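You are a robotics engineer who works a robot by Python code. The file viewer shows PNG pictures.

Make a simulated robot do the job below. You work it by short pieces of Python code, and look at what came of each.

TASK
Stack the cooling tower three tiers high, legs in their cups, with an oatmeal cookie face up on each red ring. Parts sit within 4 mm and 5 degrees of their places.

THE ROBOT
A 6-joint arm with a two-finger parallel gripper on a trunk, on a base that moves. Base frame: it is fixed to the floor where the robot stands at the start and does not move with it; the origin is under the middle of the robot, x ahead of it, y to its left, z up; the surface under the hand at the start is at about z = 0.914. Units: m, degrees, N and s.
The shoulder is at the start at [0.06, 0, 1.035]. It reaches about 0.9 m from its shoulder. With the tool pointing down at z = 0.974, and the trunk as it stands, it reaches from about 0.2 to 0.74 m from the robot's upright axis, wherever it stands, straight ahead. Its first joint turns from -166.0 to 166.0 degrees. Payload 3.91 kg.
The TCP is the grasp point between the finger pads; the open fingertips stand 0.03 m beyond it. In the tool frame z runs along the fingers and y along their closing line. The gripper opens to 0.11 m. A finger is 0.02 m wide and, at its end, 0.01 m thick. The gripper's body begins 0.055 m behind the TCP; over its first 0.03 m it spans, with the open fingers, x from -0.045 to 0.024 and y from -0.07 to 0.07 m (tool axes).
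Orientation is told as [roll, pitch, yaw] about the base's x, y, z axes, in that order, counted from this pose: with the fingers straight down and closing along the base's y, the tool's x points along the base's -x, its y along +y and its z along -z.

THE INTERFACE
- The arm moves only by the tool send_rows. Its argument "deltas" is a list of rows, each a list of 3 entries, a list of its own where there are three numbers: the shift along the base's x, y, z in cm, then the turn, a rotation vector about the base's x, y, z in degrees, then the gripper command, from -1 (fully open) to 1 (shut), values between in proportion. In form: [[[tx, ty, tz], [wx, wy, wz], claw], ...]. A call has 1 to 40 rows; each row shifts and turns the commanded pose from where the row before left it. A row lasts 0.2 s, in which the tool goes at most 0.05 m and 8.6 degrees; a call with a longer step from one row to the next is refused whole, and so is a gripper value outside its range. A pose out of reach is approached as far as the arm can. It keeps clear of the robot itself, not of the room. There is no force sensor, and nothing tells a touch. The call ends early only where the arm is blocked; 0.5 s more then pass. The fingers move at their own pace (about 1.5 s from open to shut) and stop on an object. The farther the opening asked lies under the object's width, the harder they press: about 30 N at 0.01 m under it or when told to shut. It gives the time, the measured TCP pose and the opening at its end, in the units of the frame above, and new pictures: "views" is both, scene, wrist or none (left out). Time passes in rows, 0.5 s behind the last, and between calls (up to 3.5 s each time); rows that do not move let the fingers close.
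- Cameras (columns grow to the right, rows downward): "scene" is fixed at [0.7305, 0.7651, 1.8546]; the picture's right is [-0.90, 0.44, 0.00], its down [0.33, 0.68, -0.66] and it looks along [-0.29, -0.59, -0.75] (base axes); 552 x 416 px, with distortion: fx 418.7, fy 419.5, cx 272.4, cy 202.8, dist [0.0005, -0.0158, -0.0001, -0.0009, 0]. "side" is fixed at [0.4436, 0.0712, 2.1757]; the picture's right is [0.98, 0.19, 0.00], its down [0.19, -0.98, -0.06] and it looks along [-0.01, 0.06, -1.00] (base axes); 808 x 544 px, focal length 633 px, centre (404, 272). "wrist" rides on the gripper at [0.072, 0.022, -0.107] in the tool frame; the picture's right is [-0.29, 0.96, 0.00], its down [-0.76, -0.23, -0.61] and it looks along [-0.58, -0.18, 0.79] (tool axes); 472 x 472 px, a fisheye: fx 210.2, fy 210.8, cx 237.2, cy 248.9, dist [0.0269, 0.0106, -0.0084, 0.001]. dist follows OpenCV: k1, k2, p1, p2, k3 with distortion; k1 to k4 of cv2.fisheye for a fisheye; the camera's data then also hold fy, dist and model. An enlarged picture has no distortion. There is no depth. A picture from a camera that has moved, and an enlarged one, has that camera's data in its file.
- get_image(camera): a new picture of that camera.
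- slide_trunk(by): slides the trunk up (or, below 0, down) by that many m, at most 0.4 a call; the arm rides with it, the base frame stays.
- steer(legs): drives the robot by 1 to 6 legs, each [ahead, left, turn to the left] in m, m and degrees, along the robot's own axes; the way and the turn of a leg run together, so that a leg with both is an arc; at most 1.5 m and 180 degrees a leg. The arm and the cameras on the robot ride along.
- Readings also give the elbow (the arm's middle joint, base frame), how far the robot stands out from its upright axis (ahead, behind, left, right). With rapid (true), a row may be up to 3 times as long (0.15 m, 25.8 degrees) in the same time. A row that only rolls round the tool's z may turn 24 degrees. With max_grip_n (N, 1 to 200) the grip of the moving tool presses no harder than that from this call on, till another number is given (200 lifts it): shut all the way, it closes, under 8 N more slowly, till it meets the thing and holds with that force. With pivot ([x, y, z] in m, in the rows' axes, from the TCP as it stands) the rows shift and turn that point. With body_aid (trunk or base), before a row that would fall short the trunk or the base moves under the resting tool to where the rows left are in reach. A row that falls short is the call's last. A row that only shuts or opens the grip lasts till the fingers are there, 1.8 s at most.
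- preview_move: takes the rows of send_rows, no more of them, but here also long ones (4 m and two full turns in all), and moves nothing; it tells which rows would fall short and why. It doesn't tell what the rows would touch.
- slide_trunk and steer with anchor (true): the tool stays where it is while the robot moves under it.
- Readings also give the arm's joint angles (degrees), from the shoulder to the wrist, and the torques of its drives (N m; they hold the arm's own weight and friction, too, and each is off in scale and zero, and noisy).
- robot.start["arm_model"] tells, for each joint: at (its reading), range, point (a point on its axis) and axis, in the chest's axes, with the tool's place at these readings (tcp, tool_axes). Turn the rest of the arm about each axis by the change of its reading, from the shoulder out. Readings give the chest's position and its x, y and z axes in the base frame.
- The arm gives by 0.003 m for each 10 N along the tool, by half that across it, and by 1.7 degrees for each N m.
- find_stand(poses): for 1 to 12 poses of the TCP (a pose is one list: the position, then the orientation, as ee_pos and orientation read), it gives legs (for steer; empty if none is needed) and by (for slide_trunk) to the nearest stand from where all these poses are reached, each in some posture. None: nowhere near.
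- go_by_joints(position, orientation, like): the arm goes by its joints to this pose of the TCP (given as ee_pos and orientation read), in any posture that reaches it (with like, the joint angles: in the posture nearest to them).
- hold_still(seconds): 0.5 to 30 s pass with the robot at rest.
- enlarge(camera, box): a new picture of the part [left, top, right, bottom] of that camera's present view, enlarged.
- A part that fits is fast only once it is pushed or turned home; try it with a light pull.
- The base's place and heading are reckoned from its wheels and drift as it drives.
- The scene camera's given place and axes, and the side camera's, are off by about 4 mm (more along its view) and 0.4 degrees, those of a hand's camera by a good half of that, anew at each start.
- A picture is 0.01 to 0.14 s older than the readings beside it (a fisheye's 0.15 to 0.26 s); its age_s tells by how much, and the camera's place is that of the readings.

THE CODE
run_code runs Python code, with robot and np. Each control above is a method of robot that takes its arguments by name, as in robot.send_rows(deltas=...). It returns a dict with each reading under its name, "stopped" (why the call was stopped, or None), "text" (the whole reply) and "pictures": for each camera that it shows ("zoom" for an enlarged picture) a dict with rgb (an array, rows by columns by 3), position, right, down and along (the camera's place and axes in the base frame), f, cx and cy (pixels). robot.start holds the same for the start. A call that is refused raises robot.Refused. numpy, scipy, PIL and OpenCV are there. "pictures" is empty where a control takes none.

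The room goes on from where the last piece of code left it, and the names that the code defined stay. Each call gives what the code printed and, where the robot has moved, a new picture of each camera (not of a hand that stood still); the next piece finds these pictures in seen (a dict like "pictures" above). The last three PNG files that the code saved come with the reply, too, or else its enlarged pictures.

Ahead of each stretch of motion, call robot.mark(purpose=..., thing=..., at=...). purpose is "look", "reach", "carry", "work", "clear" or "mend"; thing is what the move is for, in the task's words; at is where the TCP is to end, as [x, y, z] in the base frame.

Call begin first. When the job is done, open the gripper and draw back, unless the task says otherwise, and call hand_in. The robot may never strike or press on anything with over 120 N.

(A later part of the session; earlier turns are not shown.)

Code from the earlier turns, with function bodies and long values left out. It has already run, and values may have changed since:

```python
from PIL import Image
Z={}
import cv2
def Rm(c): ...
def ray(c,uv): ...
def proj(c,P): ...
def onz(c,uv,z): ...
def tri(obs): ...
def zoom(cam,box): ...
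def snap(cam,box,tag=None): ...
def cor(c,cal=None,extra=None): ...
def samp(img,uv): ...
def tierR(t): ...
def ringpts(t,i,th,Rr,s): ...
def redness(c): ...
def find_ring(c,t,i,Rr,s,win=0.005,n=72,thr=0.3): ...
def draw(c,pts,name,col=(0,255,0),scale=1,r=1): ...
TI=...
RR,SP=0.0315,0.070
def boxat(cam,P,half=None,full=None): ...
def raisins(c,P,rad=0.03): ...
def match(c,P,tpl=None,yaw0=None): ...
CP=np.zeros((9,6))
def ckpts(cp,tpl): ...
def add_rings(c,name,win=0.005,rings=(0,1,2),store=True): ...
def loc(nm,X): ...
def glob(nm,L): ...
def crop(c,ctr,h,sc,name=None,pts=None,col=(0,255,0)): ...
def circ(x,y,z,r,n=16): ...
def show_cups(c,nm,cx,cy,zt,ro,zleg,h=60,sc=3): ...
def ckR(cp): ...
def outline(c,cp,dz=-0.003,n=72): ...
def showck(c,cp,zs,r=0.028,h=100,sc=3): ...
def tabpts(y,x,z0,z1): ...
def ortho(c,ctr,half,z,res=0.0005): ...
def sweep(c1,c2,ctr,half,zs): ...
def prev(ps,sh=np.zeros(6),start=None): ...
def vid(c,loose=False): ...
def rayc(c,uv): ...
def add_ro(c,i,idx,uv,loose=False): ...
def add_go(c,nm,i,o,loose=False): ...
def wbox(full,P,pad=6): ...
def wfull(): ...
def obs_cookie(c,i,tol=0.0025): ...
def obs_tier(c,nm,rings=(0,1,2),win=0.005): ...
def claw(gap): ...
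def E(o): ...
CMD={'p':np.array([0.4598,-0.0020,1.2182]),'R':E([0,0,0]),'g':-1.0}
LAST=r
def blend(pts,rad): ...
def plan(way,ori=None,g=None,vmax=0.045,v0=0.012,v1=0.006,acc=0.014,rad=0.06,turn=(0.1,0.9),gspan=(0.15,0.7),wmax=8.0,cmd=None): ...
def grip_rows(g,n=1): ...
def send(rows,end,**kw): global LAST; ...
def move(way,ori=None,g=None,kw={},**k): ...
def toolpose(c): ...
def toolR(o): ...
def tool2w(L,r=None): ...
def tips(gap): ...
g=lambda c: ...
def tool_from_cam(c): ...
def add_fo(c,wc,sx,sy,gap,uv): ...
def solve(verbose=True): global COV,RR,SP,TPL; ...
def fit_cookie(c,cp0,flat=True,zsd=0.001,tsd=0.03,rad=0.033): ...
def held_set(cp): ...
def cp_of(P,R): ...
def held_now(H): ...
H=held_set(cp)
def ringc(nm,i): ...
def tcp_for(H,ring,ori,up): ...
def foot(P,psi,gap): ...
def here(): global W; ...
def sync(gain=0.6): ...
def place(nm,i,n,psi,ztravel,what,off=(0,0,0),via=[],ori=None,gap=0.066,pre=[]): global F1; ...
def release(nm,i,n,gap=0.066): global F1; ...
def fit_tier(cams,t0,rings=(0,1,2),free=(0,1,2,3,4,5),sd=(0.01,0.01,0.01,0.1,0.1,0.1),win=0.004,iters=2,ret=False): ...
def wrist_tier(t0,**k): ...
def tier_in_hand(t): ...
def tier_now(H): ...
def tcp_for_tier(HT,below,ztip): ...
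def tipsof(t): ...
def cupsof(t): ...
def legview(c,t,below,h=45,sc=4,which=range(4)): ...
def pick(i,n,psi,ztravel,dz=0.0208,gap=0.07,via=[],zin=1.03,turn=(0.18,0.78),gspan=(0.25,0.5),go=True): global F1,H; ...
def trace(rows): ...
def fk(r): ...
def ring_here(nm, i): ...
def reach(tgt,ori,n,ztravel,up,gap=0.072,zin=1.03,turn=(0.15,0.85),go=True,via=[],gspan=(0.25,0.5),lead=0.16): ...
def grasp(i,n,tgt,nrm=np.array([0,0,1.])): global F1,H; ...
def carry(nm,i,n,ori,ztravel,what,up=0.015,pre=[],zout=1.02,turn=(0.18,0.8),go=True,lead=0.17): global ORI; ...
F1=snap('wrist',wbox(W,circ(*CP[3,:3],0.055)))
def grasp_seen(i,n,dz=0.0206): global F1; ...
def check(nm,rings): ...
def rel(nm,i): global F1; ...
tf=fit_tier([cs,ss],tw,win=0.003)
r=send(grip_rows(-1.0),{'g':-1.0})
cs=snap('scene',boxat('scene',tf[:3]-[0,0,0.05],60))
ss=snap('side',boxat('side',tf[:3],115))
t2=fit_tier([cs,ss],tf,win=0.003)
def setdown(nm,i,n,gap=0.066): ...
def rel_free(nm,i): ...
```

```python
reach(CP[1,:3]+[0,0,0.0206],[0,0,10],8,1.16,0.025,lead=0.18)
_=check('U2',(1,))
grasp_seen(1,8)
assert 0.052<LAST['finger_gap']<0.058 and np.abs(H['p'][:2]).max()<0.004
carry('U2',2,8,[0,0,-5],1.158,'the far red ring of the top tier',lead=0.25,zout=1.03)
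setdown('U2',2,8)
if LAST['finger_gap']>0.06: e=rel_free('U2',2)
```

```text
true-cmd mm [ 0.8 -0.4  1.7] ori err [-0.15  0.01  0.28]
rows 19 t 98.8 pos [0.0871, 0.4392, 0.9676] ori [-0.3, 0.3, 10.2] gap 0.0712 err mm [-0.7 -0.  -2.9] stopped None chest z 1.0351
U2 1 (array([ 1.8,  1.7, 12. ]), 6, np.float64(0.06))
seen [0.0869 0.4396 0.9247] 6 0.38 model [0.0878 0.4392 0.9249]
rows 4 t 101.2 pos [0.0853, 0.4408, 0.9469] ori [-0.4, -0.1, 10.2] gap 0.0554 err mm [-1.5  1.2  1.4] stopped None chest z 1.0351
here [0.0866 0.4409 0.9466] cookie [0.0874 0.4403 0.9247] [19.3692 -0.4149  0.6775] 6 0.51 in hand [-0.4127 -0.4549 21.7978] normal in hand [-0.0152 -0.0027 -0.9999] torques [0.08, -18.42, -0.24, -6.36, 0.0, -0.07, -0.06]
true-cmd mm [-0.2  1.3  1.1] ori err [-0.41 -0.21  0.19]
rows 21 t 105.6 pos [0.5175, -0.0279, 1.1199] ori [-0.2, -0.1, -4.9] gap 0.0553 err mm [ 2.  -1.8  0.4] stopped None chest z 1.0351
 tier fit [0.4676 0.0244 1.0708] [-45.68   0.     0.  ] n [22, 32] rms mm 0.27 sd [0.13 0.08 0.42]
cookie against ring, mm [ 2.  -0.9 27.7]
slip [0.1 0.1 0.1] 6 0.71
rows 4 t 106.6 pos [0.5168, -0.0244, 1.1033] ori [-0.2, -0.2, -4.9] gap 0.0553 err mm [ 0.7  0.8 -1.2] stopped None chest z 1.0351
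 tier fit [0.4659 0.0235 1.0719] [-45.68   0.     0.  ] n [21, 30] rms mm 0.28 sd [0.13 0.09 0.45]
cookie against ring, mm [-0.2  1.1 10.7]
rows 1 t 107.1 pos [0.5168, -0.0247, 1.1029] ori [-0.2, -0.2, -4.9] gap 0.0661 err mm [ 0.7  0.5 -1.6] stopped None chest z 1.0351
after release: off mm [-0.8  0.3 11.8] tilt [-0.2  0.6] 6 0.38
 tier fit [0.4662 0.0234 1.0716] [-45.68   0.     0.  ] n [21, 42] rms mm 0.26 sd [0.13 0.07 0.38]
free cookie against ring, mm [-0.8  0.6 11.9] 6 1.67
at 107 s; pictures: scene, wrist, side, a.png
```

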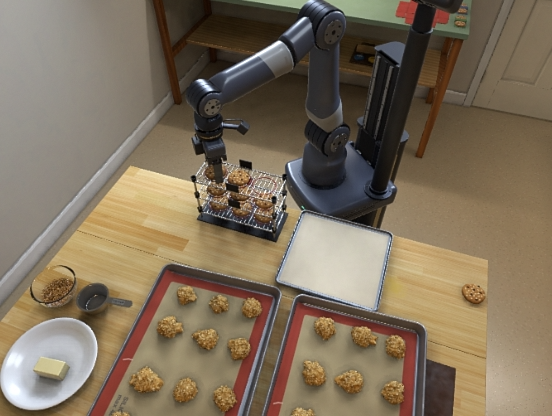

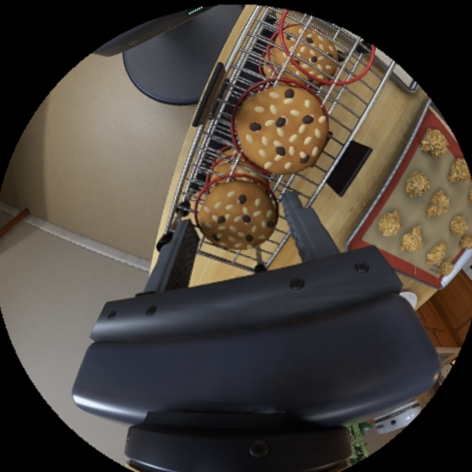

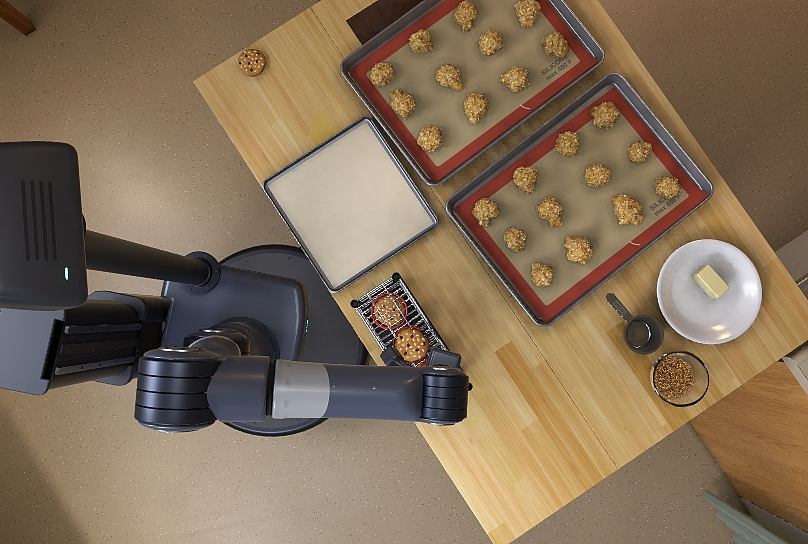

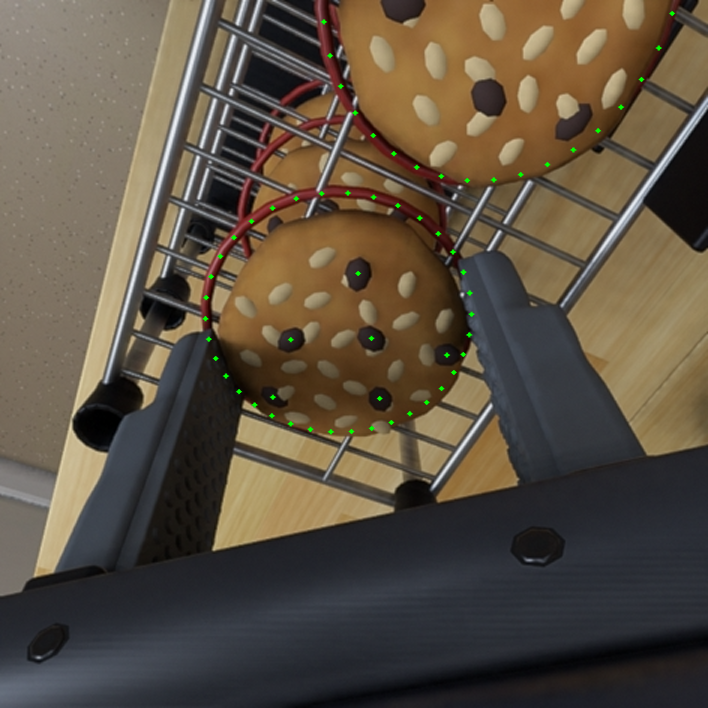

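```python
reach(CP[0,:3]+[0,0,0.0206],[0,0,5],9,1.16,0.025,lead=0.25)
_=check('U2',(1,2))
grasp_seen(0,9)
assert 0.052<LAST['finger_gap']<0.058 and np.abs(H['p'][:2]).max()<0.004
carry('U2',0,9,[0,0,-8],1.155,'the near red ring of the top tier',lead=0.15,zout=1.03)
setdown('U2',0,9)
if LAST['finger_gap']>0.06: e=rel_free('U2',0)
```

```text
true-cmd mm [-0.8 -0.1 -0.7] ori err [-0.31 -0.05  0.06]
rows 23 t 112.3 pos [0.0415, 0.5164, 0.9696] ori [-0.1, -0.3, 5.1] gap 0.0741 err mm [-2.5  0.6 -0.9] stopped None chest z 1.0342
U2 1 (array([ 1.8,  1.7, 12. ]), 6, np.float64(0.07))
U2 2 (array([ 0.3,  1. , 12. ]), 6, np.float64(0.06))
seen [0.0429 0.5164 0.9248] 6 0.15 model [0.044  0.5158 0.9249]
rows 5 t 115.1 pos [0.0419, 0.5153, 0.9465] ori [-0.3, 0.3, 5.0] gap 0.0553 err mm [-0.9 -1.   1. ] stopped None chest z 1.0342
here [0.0428 0.5162 0.9471] cookie [0.0426 0.5165 0.9252] [139.0215  -0.2832  -0.0435] 6 0.32 in hand [ 0.3846  0.1812 22.0152] normal in hand [ 0.0025  0.0006 -1.    ] torques [0.05, -21.65, 0.0, -7.25, 0.01, -0.07, -0.07]
true-cmd mm [-0.  -0.1  1.6] ori err [-0.26  0.1   0.08]
rows 20 t 119.5 pos [0.4203, 0.0725, 1.1184] ori [0.0, 0.1, -7.9] gap 0.0553 err mm [ 1.7 -0.6 -1.3] stopped None chest z 1.0343
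 tier fit [0.4676 0.0232 1.0713] [-45.68   0.     0.  ] n [34, 14] rms mm 0.26 sd [0.11 0.08 0.36]
cookie against ring, mm [ 1.4  1.8 25.1]
slip [0.  0.  0.1] 6 0.26
rows 4 t 120.5 pos [0.4173, 0.0724, 1.1054] ori [0.1, 0.1, -7.9] gap 0.0553 err mm [-1.6 -0.4  0.1] stopped None chest z 1.0343
 tier fit [0.4655 0.0244 1.0716] [-45.68   0.     0.  ] n [35, 20] rms mm 0.2 sd [0.12 0.1  0.27]
cookie against ring, mm [-0.1 -1.1 12. ]
rows 1 t 121.1 pos [0.417, 0.0737, 1.1047] ori [0.0, 0.1, -7.9] gap 0.0661 err mm [-1.9  0.9 -0.6] stopped None chest z 1.0343
after release: off mm [-1.3 -2.6 11.9] tilt [-0.1  0.4] 6 0.23
 tier fit [0.4658 0.0225 1.0712] [-45.68   0.     0.  ] n [55, 21] rms mm 0.25 sd [0.11 0.07 0.21]
free cookie against ring, mm [-1.3 -1.2 11.9] 6 0.52
at 121 s; pictures: scene, wrist, side, a.png
```

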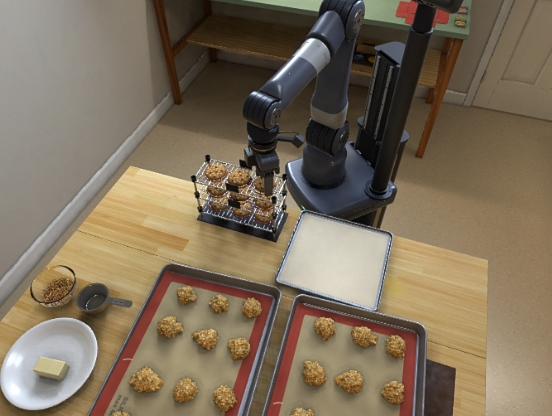

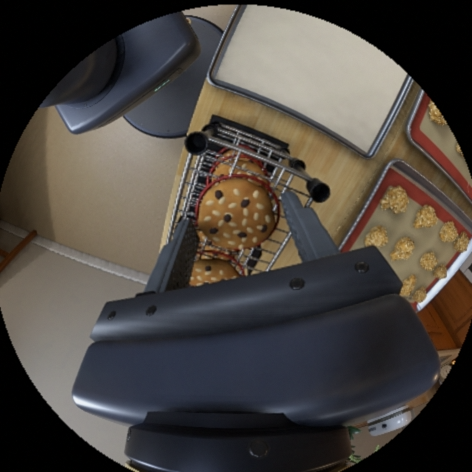

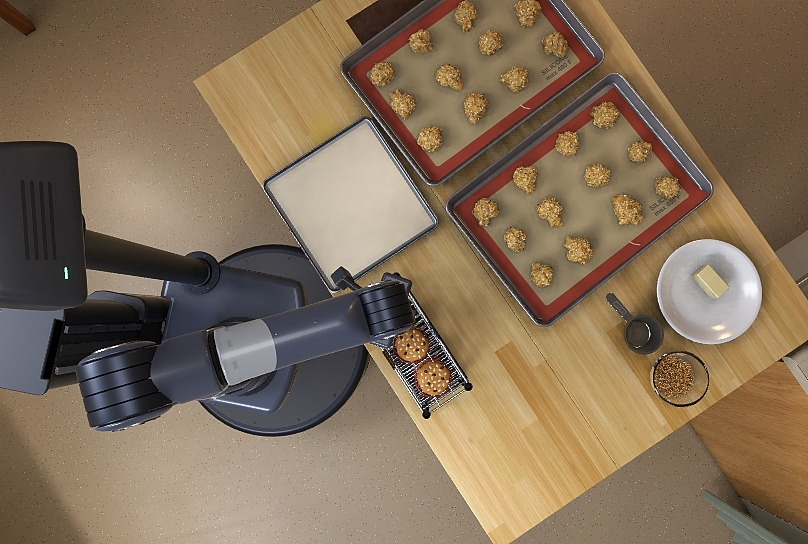

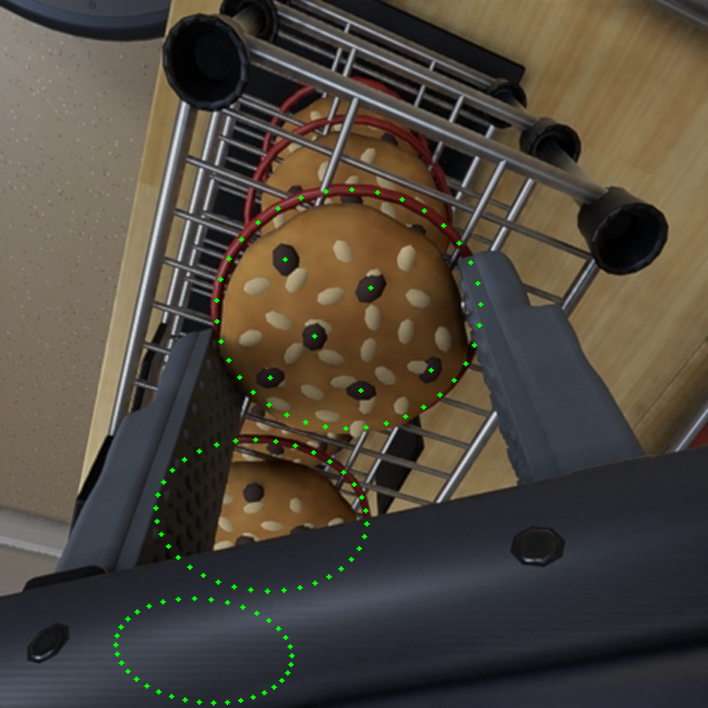

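```python
p=sync(0.3); tgt=np.array([0.33,0.19,1.22])
rows,end=plan([[p[0],p[1],1.19],tgt],None,-1.0,v0=0.008,v1=0.006,gspan=(0.3,0.8),rad=0.05)
pv=robot.preview_move(deltas=rows)['text']; assert pv.startswith('every'),pv
robot.mark(purpose='clear',thing='cooling tower',at=list(map(float,tgt)))
r=send(rows,end)
```

```text
true-cmd mm [-2.5  0.1 -0.6] ori err [-0.1   0.03  0.22]
rows 8 t 123.1 pos [0.3304, 0.1916, 1.2221] ori [-0.1, 0.0, -7.9] gap 0.11 err mm [0.4 1.6 2.1] stopped None chest z 1.0343
at 123 s; pictures: scene, wrist, side
```

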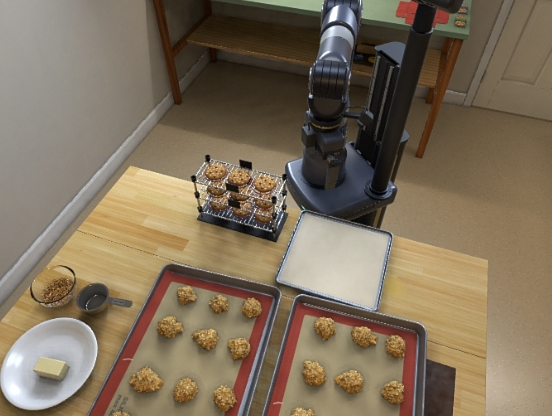

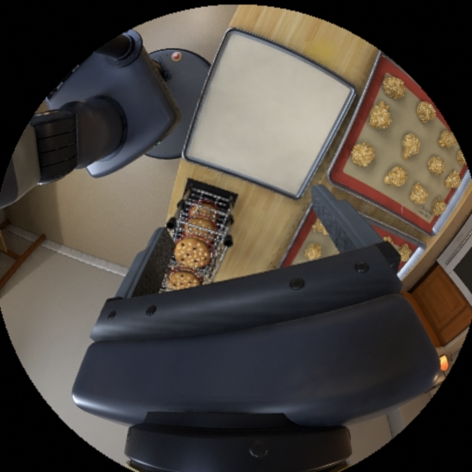

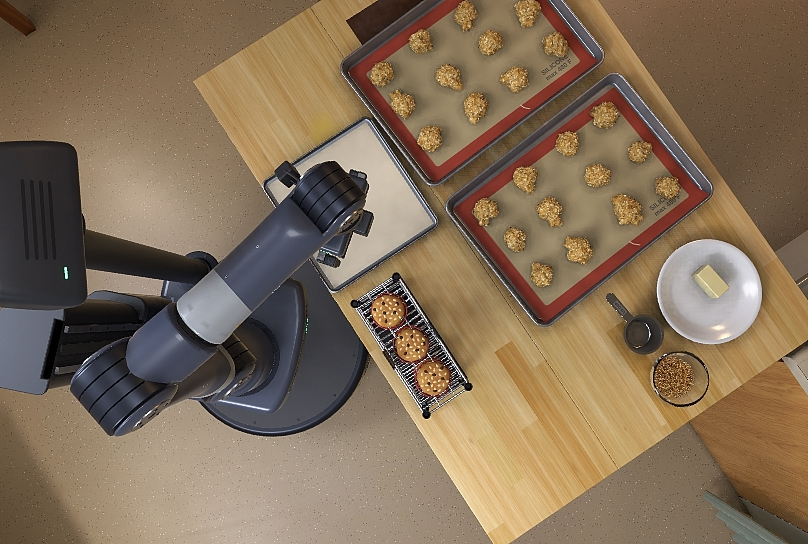

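```python
cs=snap('scene',boxat('scene',TI['U1'][:3]+[0,0,0.005],62)); ss=snap('side',boxat('side',TI['U2'][:3],115))
t2=fit_tier([cs,ss],TI['U2'],win=0.003); TI['U2']=t2[:4].copy()
print('top tier in the base tier frame',loc('B',t2[:3])*1000,np.degrees(t2[3]-TI['B'][3]))
for nm in ('U1','B'): fit_tier([cs],TI[nm],free=(0,1),win=0.002)
c=check('U2',(0,1,2))
# outline centres of the top cookies, independent of the raisin pattern
for i in range(3):
    P=ringc('U2',i)+[0,0,0.012]; c=snap('side',boxat('side',P)); print(i,'raisins',len(raisins(c,P,0.028)))
# lower cookies: overlay of a centred cookie's rim
P=np.vstack([glob(nm,circ((i-1)*SP,0,0.004,0.028,28)) for nm in ('B','U1','U2') for i in range(3)])
draw(cs,proj(cor(cs),P),'a.png',scale=2.2,r=1)
P=np.vstack([glob('U2',circ((i-1)*SP,0,0.005,0.028,28)) for i in range(3)])
draw(ss,proj(cor(ss),P),'b.png',scale=1.5,r=1)
a=robot.start['pictures']['side']['rgb'].astype(int); b=robot.get_image(camera='side')['pictures']['side']['rgb'].astype(int)
Image.fromarray(np.clip(np.abs(a-b)*3,0,255).astype(np.uint8)).save('c.png')
```

```text
tier fit [0.4675 0.0231 1.071 ] [-45.67  -0.75  -0.1 ] n [43, 33, 46, 71, 51, 66] rms mm 0.31 sd [0.03 0.04 0.12 0.64 4.6  1.16]
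top tier in the base tier frame [  0.227    0.7962 124.105 ] -0.006199500891137661
 tier fit [0.4671 0.0237 1.0086] [-45.68   0.     0.  ] n [35, 26, 29] rms mm 0.27 sd [0.06 0.06]
 tier fit [0.4668 0.0229 0.9469] [-45.66   0.     0.  ] n [29, 41, 35] rms mm 0.22 sd [0.05 0.06]
U2 0 (array([-1.1, -1. , 12. ]), 6, np.float64(0.06))
U2 1 (array([ 1.3,  1.6, 12. ]), 6, np.float64(0.07))
U2 2 (array([-0.2,  0.8, 12. ]), 6, np.float64(0.09))
0 raisins 6
1 raisins 6
2 raisins 6
at 123 s; pictures: a.png, b.png, c.png
```

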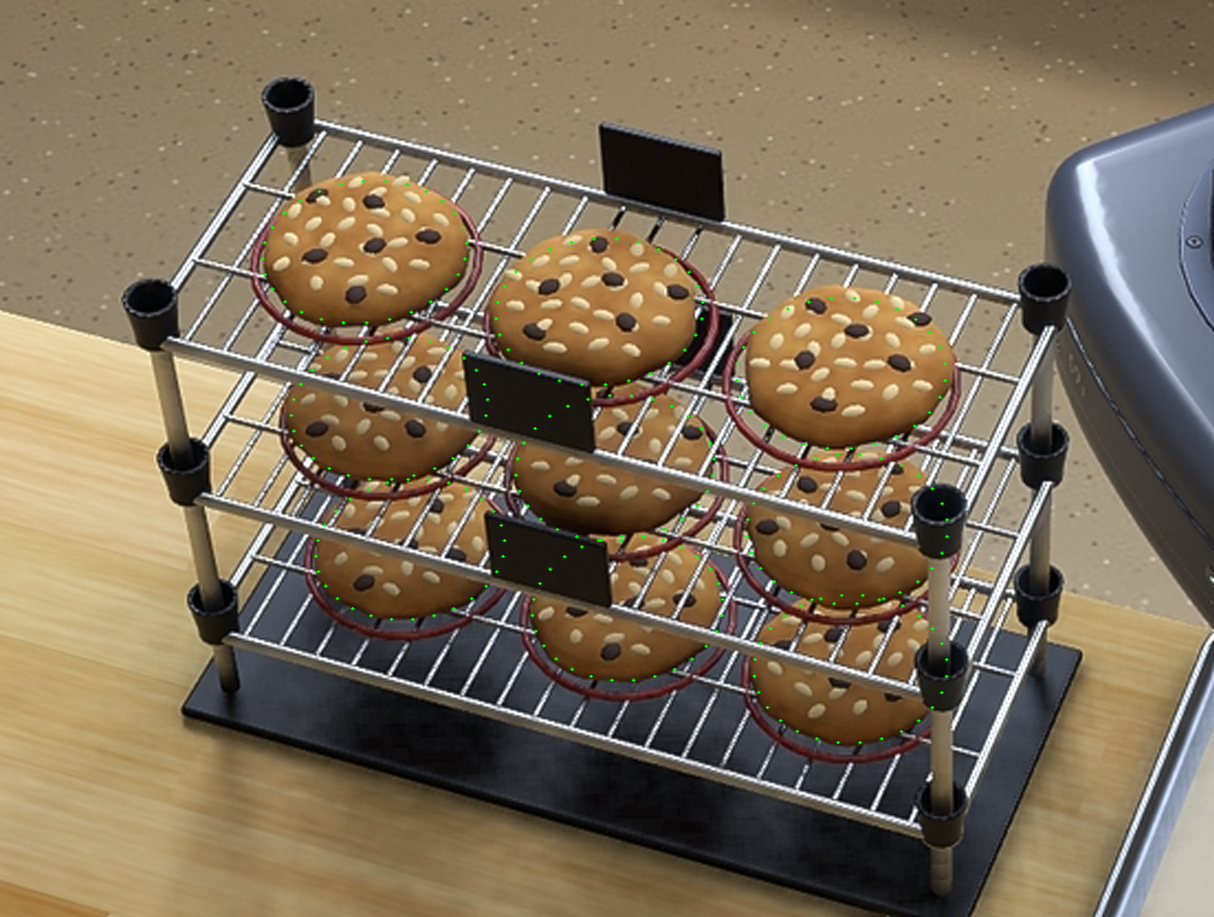

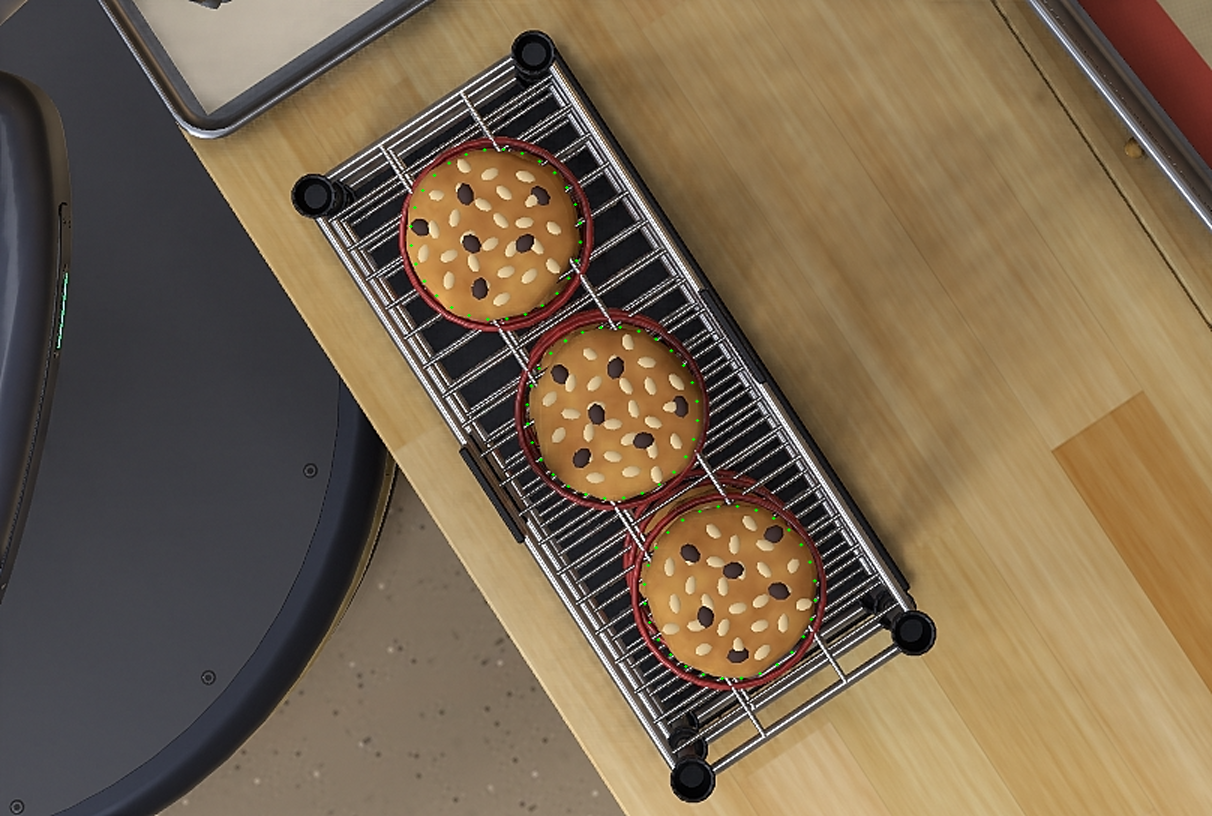

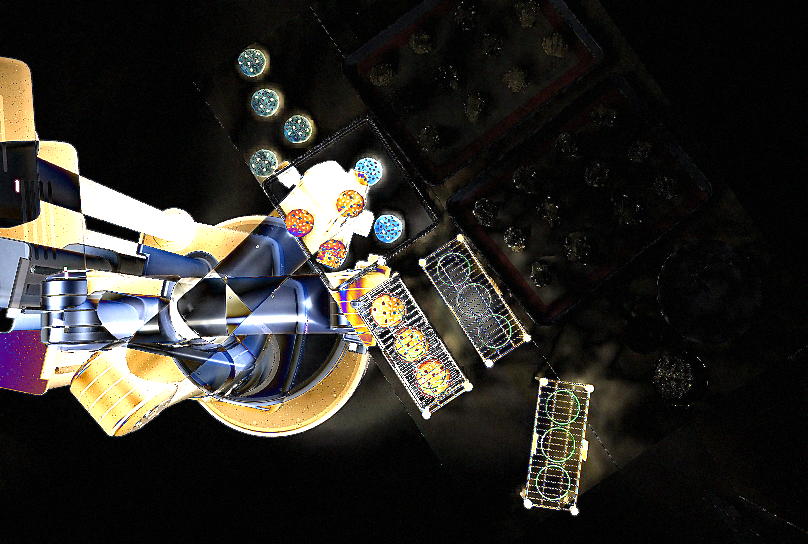

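```python
n3=snap('side',[190,35,450,280])
def shift(box):
    x0,y0,x1,y1=box; a,b=[c['rgb'][y0:y1,x0:x1].mean(-1).astype(np.float32) for c in (Z['s3'],n3)]
    M=np.eye(2,3,dtype=np.float32); cv2.findTransformECC(a,b,M,cv2.MOTION_TRANSLATION); return M[:,2]*1.25/n3['f']*1000
print('tray corners, mm',shift((480,170,535,225)),shift((625,385,680,445)),'big tray',shift((440,40,490,100)))
```

```text
tray corners, mm [0.2183 0.3845] [0.3625 0.4648] big tray [ 0.003  -0.0682]
at 123 s; pictures: 392_zoom.png
```

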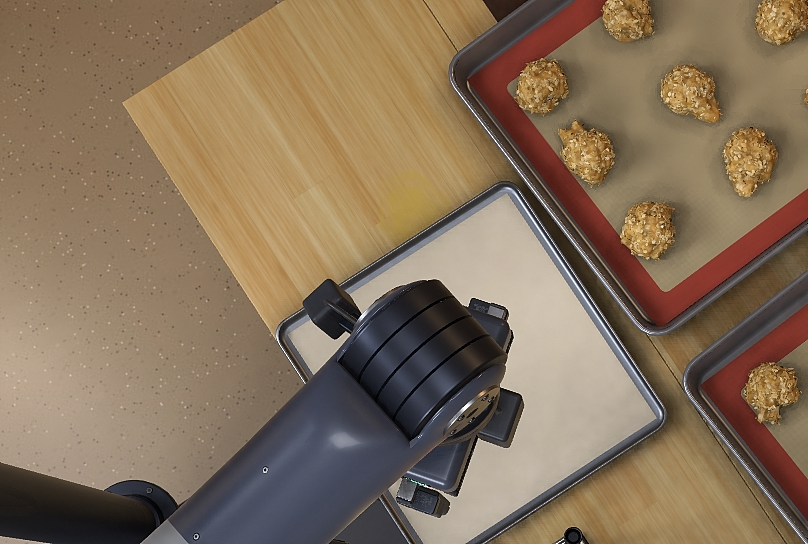

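Request:
hand_in()

```text
Handed in.
```

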